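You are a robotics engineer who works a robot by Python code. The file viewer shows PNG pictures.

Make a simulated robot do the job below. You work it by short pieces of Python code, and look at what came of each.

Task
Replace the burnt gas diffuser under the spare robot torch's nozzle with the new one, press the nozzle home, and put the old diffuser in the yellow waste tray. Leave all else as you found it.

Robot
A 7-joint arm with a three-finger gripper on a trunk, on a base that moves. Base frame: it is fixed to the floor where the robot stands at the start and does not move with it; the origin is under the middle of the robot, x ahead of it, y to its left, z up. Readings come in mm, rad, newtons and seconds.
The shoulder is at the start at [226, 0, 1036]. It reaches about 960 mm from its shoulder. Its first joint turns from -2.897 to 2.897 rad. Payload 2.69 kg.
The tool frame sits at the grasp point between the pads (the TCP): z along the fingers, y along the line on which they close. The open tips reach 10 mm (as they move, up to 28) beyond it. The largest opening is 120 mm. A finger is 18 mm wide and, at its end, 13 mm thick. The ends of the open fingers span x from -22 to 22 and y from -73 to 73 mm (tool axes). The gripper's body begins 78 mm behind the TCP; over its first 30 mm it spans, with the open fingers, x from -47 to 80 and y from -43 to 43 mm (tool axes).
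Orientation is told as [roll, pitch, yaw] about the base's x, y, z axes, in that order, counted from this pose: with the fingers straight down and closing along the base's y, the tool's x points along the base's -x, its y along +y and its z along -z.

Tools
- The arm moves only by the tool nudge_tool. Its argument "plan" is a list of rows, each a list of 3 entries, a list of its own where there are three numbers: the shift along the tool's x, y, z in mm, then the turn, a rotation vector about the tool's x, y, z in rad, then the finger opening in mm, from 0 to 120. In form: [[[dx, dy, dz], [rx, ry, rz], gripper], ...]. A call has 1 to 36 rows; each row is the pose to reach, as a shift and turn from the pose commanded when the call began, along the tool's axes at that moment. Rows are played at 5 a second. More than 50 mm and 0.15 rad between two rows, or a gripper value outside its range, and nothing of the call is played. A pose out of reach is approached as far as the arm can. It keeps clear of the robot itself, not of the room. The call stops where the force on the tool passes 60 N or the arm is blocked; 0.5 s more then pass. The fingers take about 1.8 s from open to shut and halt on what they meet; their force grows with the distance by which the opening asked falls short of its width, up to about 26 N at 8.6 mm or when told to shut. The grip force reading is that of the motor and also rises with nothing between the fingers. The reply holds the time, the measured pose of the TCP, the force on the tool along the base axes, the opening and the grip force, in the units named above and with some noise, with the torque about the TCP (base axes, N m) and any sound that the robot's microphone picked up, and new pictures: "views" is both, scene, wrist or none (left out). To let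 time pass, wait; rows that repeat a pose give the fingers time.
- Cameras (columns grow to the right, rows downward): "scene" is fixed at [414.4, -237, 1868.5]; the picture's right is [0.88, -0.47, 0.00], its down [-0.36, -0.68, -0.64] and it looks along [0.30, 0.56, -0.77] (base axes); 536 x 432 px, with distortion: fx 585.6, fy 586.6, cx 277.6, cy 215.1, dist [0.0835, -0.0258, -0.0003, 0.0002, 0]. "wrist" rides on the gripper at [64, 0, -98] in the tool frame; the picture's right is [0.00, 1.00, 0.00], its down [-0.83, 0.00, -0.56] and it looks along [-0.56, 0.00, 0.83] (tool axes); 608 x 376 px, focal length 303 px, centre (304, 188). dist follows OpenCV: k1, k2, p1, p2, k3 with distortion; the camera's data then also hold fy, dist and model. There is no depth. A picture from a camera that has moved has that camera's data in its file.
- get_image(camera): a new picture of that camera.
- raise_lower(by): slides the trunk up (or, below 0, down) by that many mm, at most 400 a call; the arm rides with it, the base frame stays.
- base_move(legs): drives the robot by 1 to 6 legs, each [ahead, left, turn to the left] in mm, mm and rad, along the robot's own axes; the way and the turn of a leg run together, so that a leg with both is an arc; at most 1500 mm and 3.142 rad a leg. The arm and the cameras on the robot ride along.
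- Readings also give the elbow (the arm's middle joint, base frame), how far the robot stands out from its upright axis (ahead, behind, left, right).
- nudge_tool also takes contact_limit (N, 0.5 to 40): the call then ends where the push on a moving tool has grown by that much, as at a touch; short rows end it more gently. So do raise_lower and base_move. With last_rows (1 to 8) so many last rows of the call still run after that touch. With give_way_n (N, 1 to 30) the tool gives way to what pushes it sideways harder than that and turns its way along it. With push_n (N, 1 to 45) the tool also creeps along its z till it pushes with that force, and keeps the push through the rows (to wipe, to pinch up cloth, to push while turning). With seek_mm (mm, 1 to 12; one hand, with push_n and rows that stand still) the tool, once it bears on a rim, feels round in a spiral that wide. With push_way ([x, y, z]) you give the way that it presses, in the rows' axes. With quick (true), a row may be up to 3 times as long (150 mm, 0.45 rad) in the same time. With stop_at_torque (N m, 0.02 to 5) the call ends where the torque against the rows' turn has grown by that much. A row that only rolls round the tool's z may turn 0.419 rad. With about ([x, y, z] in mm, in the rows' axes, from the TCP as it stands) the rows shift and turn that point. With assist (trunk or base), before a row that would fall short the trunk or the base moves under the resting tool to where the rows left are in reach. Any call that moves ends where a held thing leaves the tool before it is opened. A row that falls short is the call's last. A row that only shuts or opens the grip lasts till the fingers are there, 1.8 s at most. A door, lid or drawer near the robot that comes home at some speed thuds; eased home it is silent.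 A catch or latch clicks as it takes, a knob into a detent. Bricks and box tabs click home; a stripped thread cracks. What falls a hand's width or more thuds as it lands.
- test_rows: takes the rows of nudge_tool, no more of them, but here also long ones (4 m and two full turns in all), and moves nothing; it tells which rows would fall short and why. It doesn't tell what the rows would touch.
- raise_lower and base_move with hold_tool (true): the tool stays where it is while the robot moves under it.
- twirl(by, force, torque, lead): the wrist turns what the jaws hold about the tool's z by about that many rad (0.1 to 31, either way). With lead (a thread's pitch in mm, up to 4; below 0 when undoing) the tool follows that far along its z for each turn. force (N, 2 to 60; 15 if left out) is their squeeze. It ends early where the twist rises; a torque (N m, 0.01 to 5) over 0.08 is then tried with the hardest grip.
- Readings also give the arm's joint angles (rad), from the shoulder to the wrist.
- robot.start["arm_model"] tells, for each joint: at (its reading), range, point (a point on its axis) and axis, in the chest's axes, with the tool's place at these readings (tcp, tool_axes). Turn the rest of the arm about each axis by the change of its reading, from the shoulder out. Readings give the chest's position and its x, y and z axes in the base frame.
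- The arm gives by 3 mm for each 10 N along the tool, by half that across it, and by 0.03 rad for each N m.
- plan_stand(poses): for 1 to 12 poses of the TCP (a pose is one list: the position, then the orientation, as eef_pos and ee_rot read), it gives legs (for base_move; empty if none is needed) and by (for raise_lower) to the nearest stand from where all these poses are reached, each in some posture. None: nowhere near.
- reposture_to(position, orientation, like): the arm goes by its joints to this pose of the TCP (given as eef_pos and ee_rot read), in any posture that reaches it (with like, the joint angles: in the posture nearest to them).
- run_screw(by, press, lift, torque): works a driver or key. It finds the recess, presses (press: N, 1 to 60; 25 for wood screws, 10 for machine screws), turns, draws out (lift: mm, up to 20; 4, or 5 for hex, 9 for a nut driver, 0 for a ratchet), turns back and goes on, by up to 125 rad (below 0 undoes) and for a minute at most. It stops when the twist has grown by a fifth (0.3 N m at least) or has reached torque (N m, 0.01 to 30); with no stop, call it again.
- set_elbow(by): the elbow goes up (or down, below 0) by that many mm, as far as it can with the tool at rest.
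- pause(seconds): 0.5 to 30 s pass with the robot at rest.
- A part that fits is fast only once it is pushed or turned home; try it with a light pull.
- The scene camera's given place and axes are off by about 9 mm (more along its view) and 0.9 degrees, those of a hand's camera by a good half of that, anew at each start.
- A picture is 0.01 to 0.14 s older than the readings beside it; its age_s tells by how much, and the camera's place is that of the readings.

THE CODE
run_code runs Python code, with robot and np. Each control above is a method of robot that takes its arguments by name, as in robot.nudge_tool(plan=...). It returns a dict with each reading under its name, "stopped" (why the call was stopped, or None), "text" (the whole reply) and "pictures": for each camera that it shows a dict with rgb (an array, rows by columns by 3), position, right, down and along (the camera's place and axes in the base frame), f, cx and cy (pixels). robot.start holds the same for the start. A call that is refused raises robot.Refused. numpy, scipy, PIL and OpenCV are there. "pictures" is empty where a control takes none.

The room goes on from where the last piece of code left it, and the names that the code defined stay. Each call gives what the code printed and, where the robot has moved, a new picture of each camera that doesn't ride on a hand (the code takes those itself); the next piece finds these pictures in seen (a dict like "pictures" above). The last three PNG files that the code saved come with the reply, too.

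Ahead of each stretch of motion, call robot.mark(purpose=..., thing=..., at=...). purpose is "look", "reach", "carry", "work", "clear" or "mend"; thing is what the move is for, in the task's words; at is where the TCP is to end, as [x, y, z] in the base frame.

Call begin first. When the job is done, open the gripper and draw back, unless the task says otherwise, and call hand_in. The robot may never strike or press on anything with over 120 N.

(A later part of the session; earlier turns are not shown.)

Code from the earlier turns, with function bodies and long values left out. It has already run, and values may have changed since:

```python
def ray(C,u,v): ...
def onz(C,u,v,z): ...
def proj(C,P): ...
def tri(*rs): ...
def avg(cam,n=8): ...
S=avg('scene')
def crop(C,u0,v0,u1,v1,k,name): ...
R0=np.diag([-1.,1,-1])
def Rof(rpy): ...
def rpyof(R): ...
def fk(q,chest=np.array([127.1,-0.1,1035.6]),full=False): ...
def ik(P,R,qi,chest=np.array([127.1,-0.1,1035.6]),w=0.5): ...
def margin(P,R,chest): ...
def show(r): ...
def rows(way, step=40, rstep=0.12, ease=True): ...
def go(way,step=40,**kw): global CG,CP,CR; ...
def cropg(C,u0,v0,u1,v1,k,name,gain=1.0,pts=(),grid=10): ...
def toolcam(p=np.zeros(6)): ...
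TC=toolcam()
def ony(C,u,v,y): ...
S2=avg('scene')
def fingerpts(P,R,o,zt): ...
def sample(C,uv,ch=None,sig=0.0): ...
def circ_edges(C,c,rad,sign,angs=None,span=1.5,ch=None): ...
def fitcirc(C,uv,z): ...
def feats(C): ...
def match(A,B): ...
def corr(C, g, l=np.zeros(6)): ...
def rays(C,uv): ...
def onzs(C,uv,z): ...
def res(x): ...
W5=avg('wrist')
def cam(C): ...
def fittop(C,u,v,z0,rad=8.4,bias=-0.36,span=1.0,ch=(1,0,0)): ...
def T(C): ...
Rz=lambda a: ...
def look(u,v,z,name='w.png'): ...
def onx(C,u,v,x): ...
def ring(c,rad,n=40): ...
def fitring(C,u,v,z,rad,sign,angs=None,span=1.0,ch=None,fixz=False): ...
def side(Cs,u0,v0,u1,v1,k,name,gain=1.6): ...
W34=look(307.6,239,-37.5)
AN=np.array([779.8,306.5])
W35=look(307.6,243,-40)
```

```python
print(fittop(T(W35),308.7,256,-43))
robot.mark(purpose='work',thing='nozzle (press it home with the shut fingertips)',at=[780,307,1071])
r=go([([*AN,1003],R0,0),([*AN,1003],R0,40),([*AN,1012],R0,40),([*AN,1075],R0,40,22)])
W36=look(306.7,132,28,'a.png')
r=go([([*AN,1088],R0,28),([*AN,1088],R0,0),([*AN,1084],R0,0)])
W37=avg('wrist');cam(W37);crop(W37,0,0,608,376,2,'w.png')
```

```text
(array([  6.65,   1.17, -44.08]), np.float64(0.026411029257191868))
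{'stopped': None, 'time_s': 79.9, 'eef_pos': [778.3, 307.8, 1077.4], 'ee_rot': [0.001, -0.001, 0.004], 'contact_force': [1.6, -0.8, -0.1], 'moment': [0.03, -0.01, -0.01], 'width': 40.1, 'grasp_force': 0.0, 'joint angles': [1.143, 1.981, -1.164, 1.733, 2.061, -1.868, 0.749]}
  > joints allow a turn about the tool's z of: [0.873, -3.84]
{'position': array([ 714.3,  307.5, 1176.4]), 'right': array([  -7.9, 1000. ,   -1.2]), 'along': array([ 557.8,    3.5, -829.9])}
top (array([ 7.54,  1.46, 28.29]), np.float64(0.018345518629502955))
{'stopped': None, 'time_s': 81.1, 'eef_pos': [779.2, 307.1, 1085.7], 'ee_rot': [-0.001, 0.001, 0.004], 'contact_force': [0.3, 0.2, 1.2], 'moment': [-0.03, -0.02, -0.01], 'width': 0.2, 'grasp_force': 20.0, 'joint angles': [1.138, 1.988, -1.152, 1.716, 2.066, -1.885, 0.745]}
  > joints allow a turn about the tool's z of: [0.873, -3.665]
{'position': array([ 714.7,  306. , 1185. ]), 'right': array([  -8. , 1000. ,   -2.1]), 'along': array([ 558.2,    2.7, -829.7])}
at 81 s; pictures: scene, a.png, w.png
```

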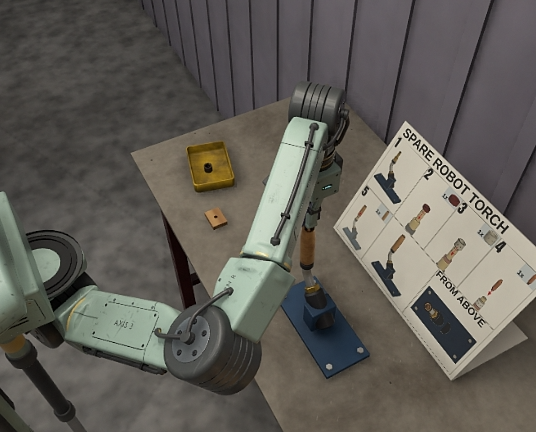

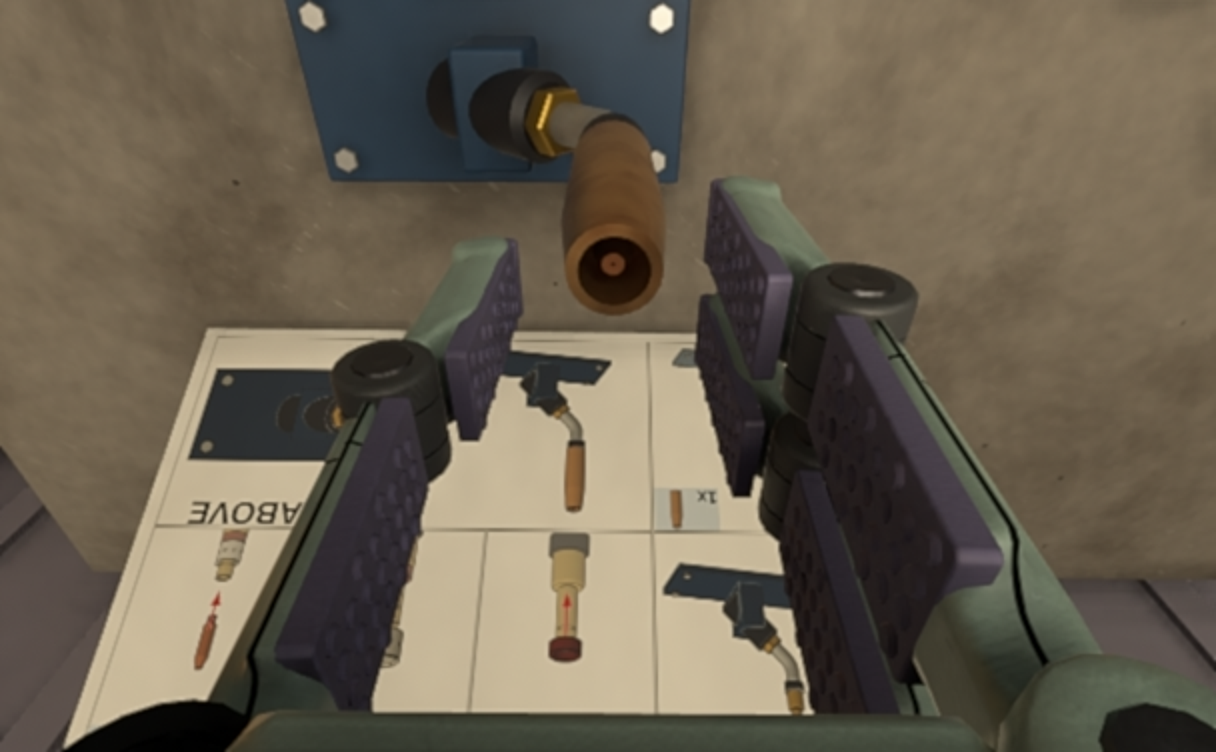

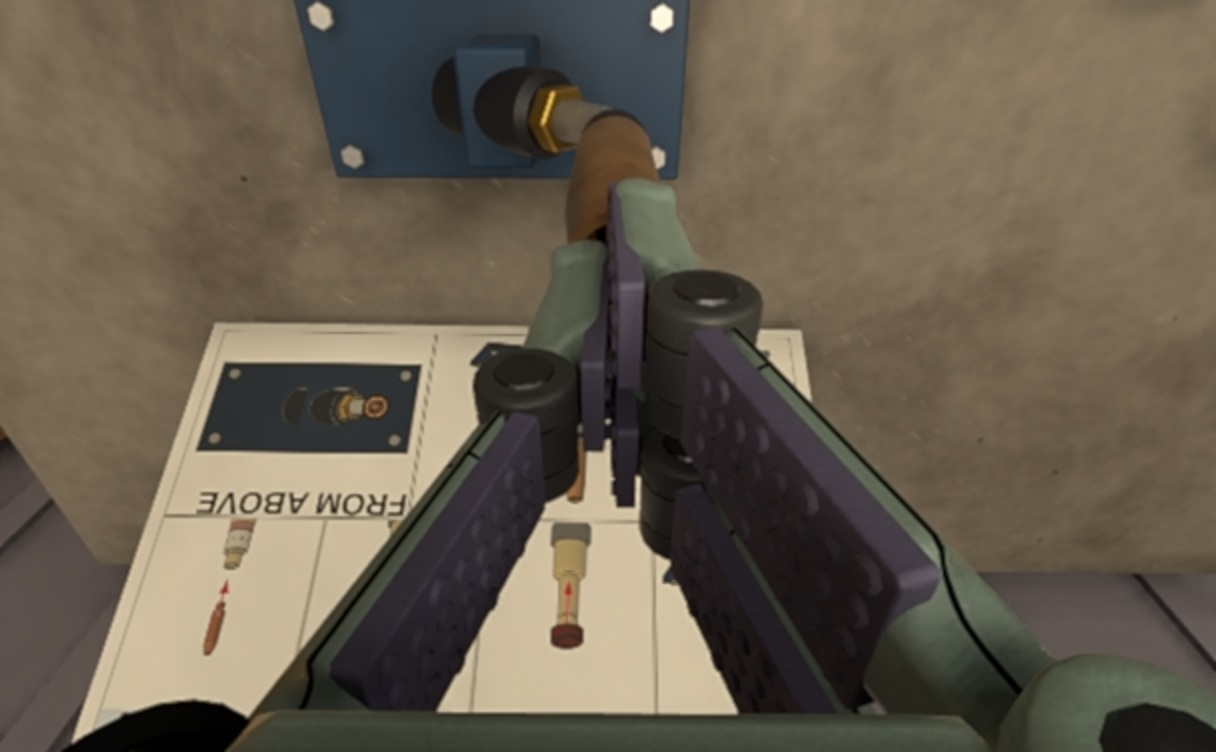

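```python
AP=np.array([779.8,307.4])
r=go([([*AP,1076],R0,0,4),([*AP,1054],R0,0,1.4)],contact_limit=30)
W38=avg('wrist');cam(W38);crop(W38,0,0,608,376,2,'w.png')
S38=avg('scene');side([S2,S38],285,205,330,295,11,'b.png',1.5)
```

```text
{'stopped': "stopped in row 19: the force on the tool changed by as much as was asked; the commanded pose now lies on the row's line, as far along as the tool got", 'time_s': 85.7, 'eef_pos': [780.7, 309.0, 1070.5], 'ee_rot': [0.002, -0.01, 0.0], 'contact_force': [1.0, 0.4, 3.7], 'moment': [-0.03, -0.03, 0.02], 'width': 0.2, 'grasp_force': 20.1, 'joint angles': [1.145, 1.962, -1.168, 1.756, 2.044, -1.854, 0.757]}
  > joints allow a turn about the tool's z of: [0.873, -3.84]
  > heard: snap
  > stopped in row 19: the force on the tool changed by as much as was asked; the commanded pose now lies on the row's line, as far along as the tool got
{'position': array([ 713.8,  307.6, 1167.1]), 'right': array([  -7.3, 1000. ,    0. ]), 'along': array([ 563.5,    4.2, -826. ])}
at 86 s; pictures: scene, w.png, b.png
```

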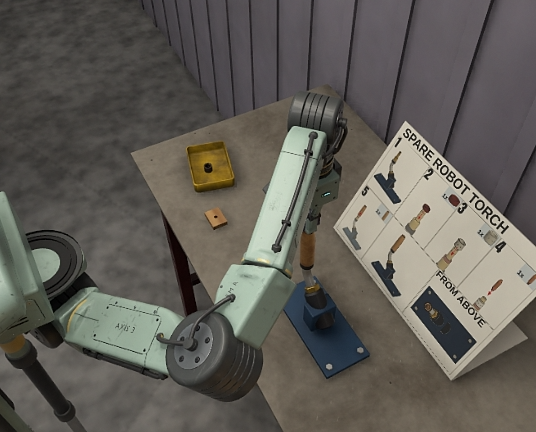

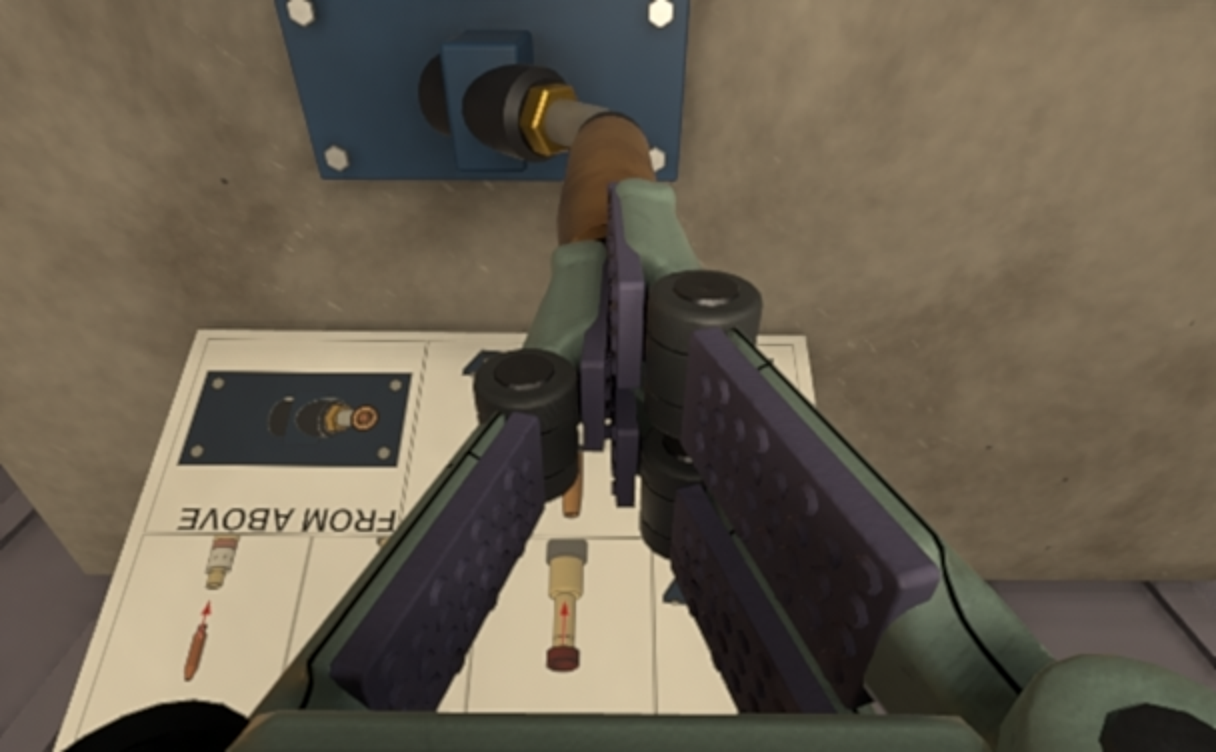

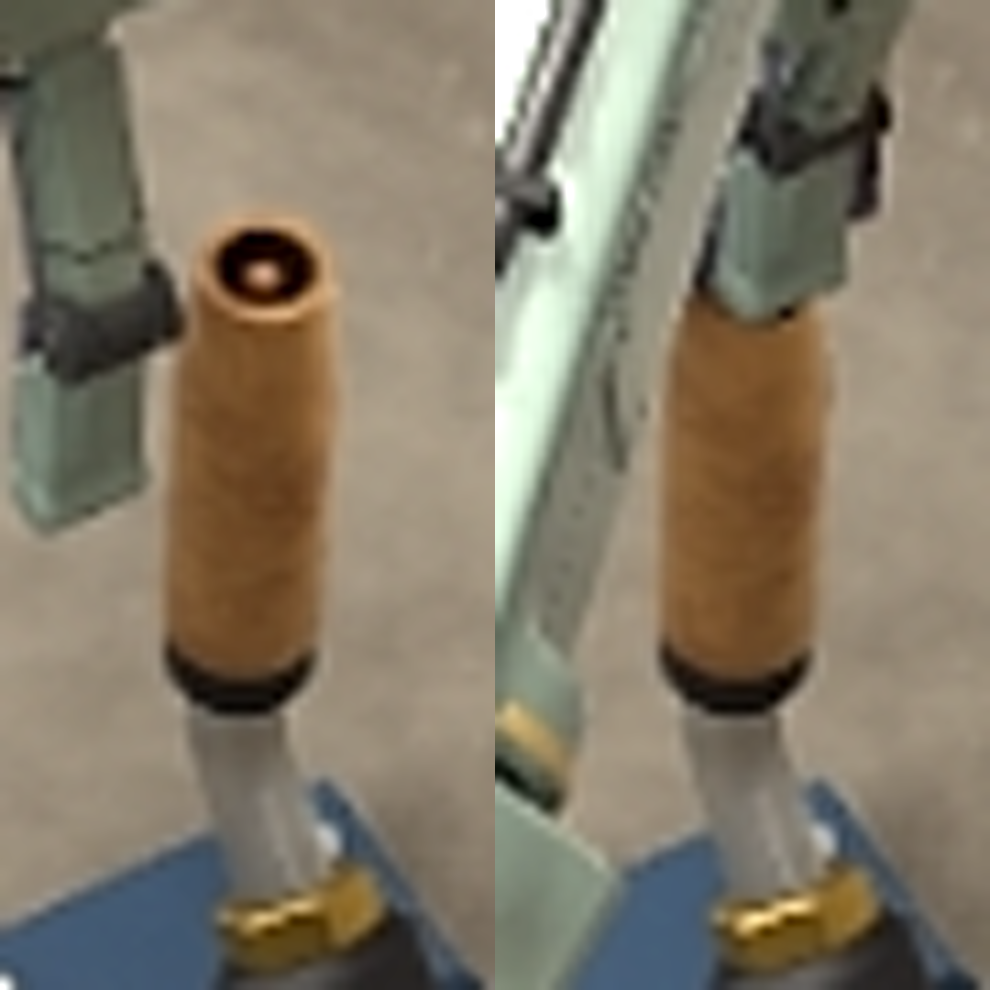

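```python
CP=np.array([780.8,307.6,1068.8]);CR=Rof([0,-0.008,0.002])
robot.mark(purpose='work',thing='nozzle (light test pull)',at=[780,307,1012])
r=go([([780.3,307,1076],R0,0),([780.3,307,1076],R0,42),([780.3,306.7,1060],R0,42),([780.3,306.7,1012],R0,40,18)])
W39=look(307.5,226,-31)
```

```text
{'stopped': None, 'time_s': 88.0, 'eef_pos': [777.1, 307.0, 1013.3], 'ee_rot': [-0.001, 0.009, 0.002], 'contact_force': [-0.3, 0.8, -0.1], 'moment': [0.01, 0.0, -0.01], 'width': 38.9, 'grasp_force': 0.0, 'joint angles': [1.162, 1.887, -1.241, 1.855, 1.981, -1.787, 0.789]}
  > joints allow a turn about the tool's z of: [1.396, -3.84]
{'position': array([ 714.1,  307.5, 1111.1]), 'right': array([  -4.5, 1000. ,   -3. ]), 'along': array([ 547.9,    0. , -836.5])}
top (array([  6.78,   0.99, -32.57]), np.float64(0.03193002797273027))
at 88 s; pictures: scene, w.png
```

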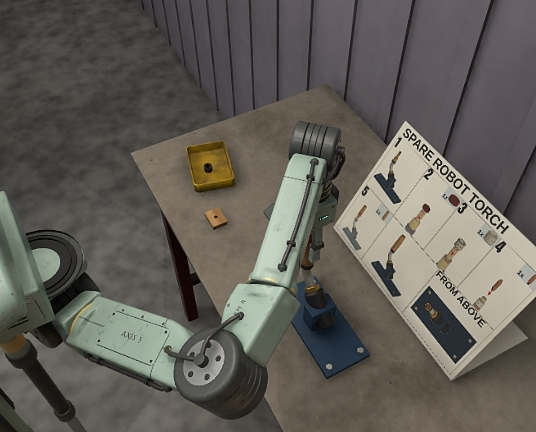

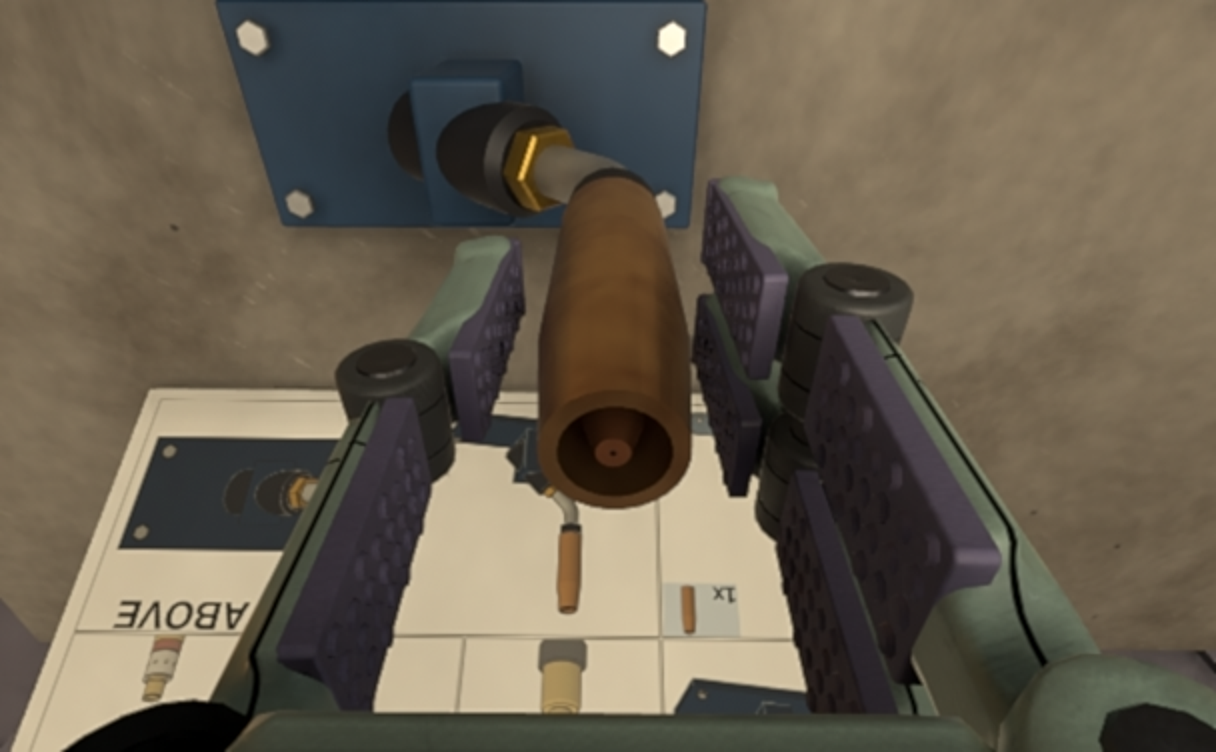

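```python
CP=np.array([780,306.7,1012]);CR=Rof([-0.001,0.008,0.0])
r=go([([780.4,306.7,1012],R0,31),([780.4,306.7,1012],R0,23.5),([780.4,306.7,1012],R0,23.5),([780.4,306.7,1012.7],R0,23.5),([780.4,306.7,1013.4],R0,23.5),([780.4,306.7,1013.4],R0,23.5),([780.4,306.7,1013.4],R0,23.5)])
W40=look(307.5,226,-32)
```

```text
{'stopped': None, 'time_s': 89.7, 'eef_pos': [777.4, 306.8, 1013.0], 'ee_rot': [0.004, 0.002, 0.002], 'contact_force': [-3.2, 1.4, -1.4], 'moment': [0.03, 0.07, -0.02], 'width': 27.8, 'grasp_force': 11.8, 'joint angles': [1.168, 1.881, -1.237, 1.861, 1.977, -1.782, 0.789]}
  > mean force: [-2.77, 1.31, -2.67]
  > joints allow a turn about the tool's z of: [1.396, -3.84]
{'position': array([ 713.8,  305.8, 1111.5]), 'right': array([  -5.3, 1000. ,    4.6]), 'along': array([ 553.9,    6.7, -832.6])}
top (array([  5.47,   1.1 , -32.37]), np.float64(0.023376674968000485))
at 90 s; pictures: scene, w.png
```

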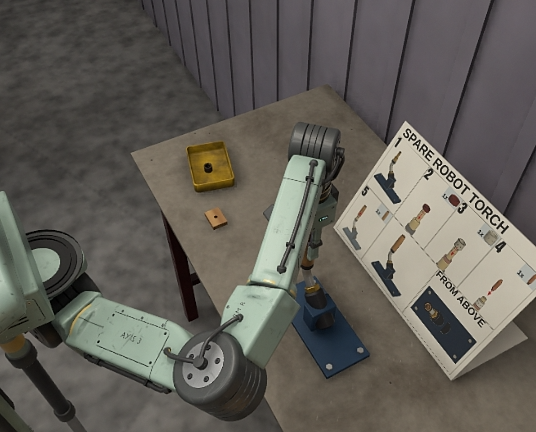

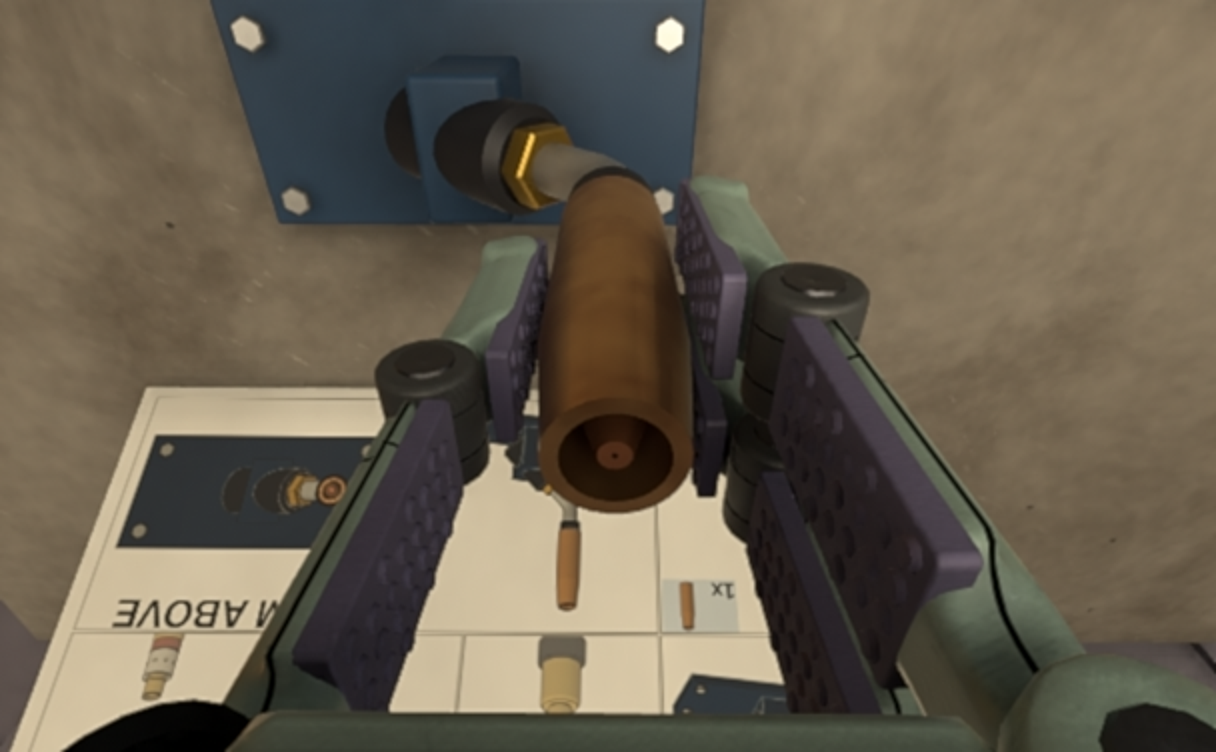

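```python
robot.mark(purpose='clear',thing='nozzle',at=[660,230,1100])
r=go([([780.2,306.8,1012.5],R0,45),([780.2,306.8,1012.5],R0,45),([780.2,306.8,1025],R0,50),([780,307,1088],R0,60,25)])
W41=look(307,127,44,'a.png')
r=go([([760,300,1098],R0,70,25),([690,250,1100],R0,80,35),([660,230,1100],R0,80,20)])
W42=avg('wrist');crop(W42,0,0,608,376,2,'w.png')
S42=avg('scene');side([S,S42],170,130,380,385,4,'b.png',1.2)
```

```text
{'stopped': None, 'time_s': 91.8, 'eef_pos': [777.6, 308.2, 1087.2], 'ee_rot': [0.006, 0.002, 0.002], 'contact_force': [-0.3, -0.2, 0.8], 'moment': [-0.01, -0.02, -0.01], 'width': 59.7, 'grasp_force': 0.0, 'joint angles': [1.134, 1.976, -1.145, 1.717, 2.065, -1.892, 0.754]}
  > joints allow a turn about the tool's z of: [0.873, -3.665]
{'position': array([ 714.1,  307.1, 1184.8]), 'right': array([  -4.8, 1000. ,    3.1]), 'along': array([ 555.8,    5.3, -831.3])}
top (array([ 5.8 ,  1.  , 42.93]), np.float64(0.017002597187203705))
{'stopped': None, 'time_s': 93.4, 'eef_pos': [658.5, 231.2, 1099.1], 'ee_rot': [0.006, 0.0, 0.002], 'contact_force': [0.5, -0.4, 0.2], 'moment': [-0.03, -0.04, 0.0], 'width': 79.2, 'grasp_force': 0.0, 'joint angles': [1.553, 1.941, -0.948, 1.967, 2.196, -1.937, 0.651]}
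  > joints allow a turn about the tool's z of: [0.0, -3.665]
at 93 s; pictures: scene, a.png, w.png, b.png
```

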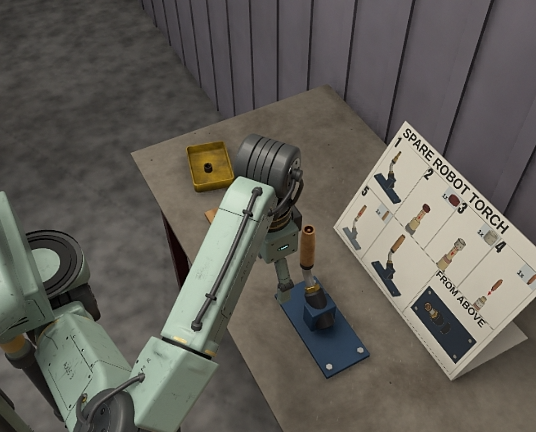

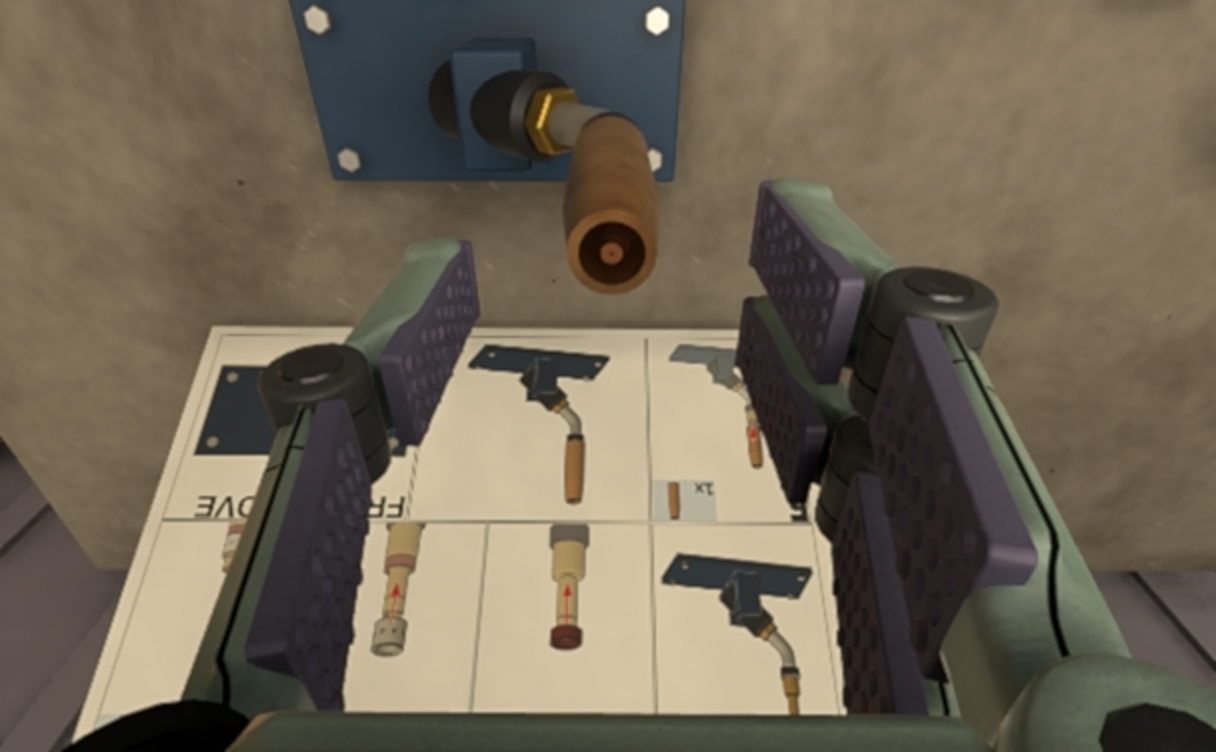

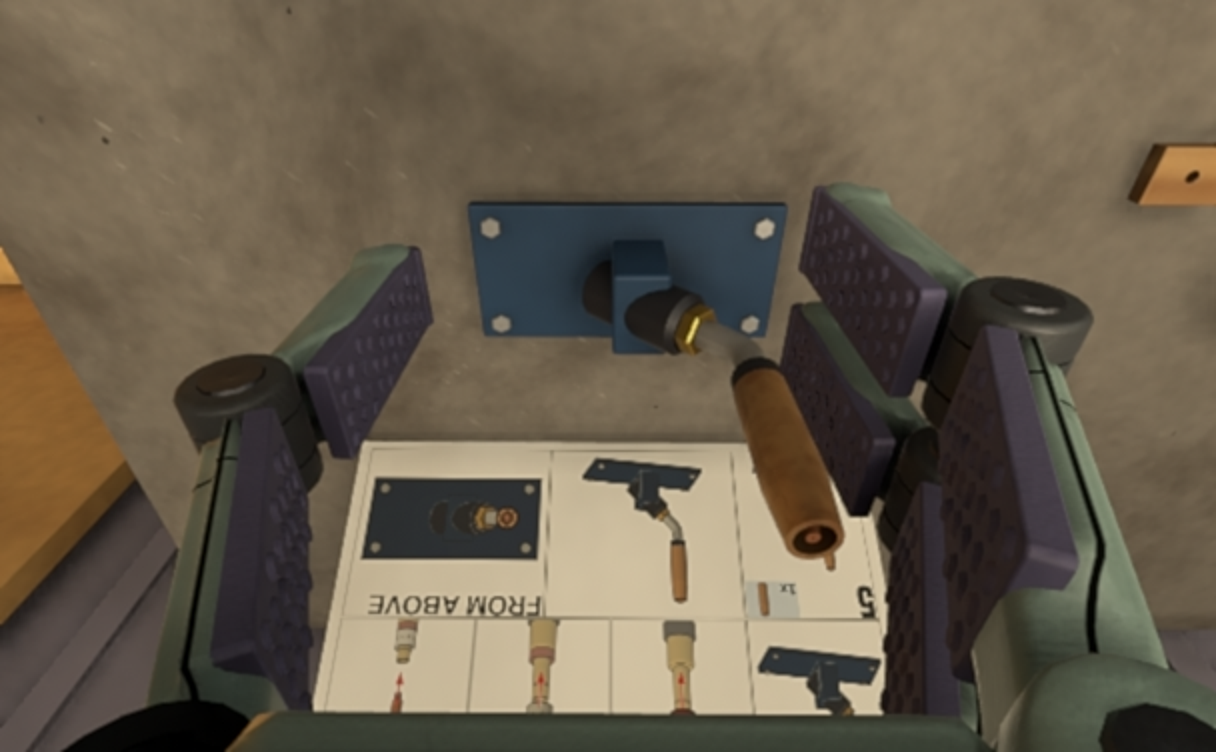

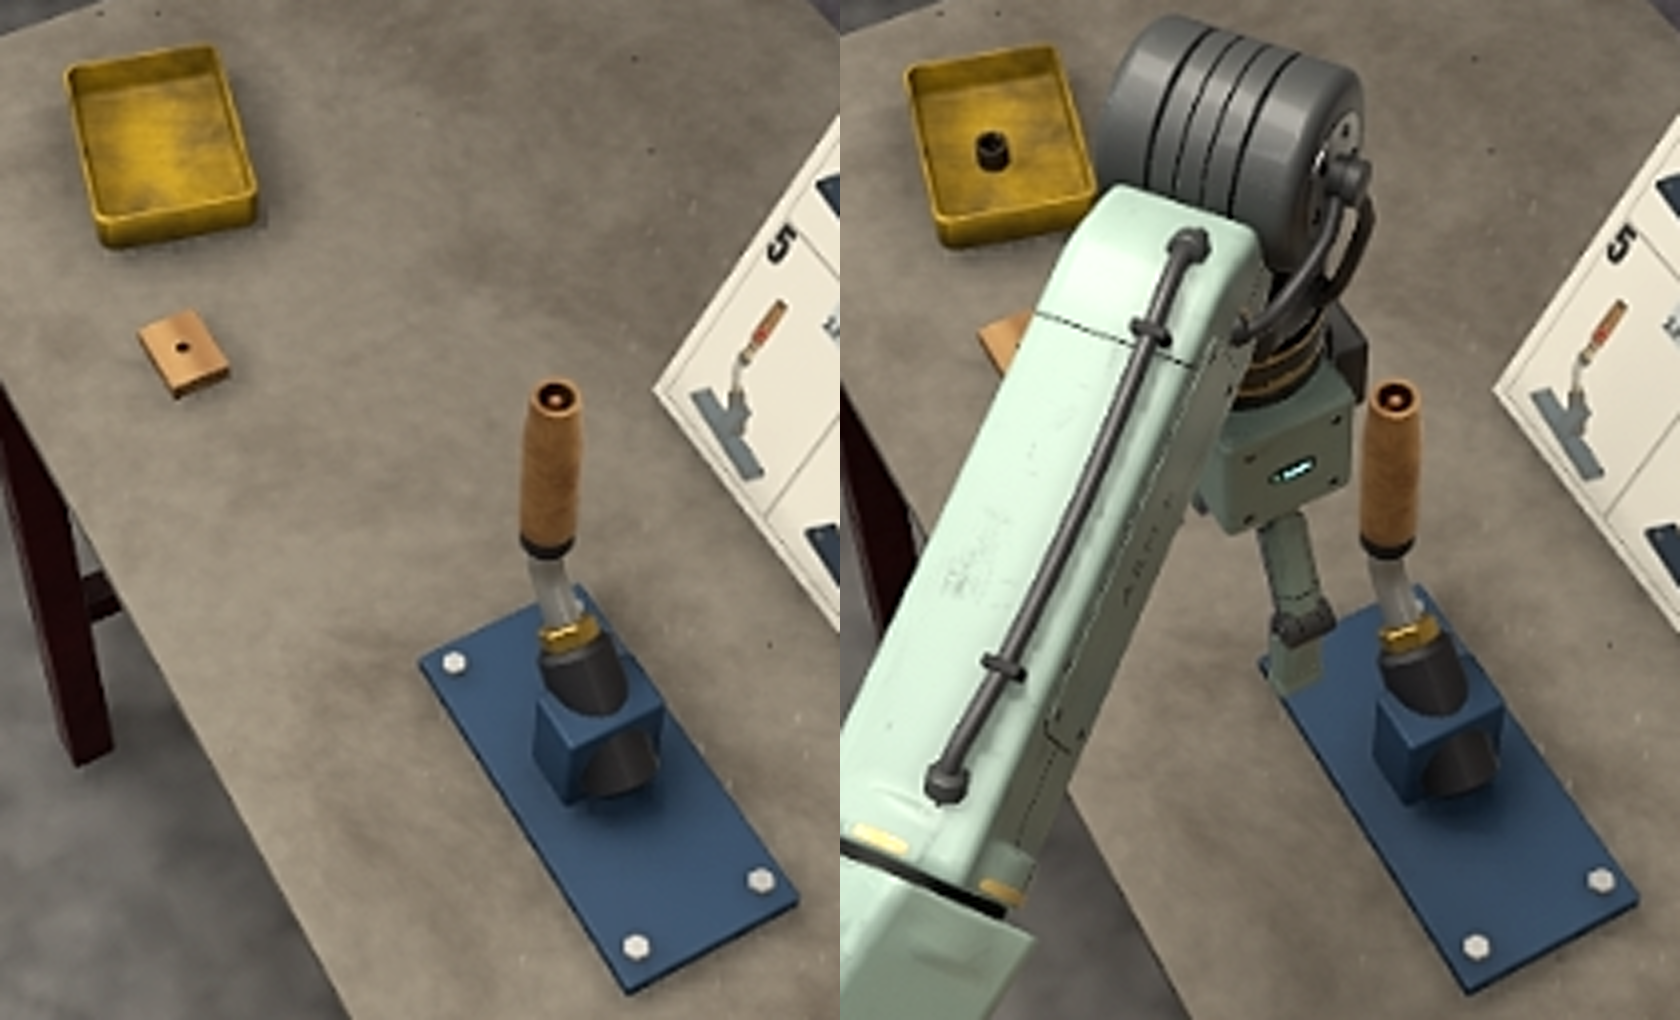

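Request:
hand_in()

```text
Handed in.
```

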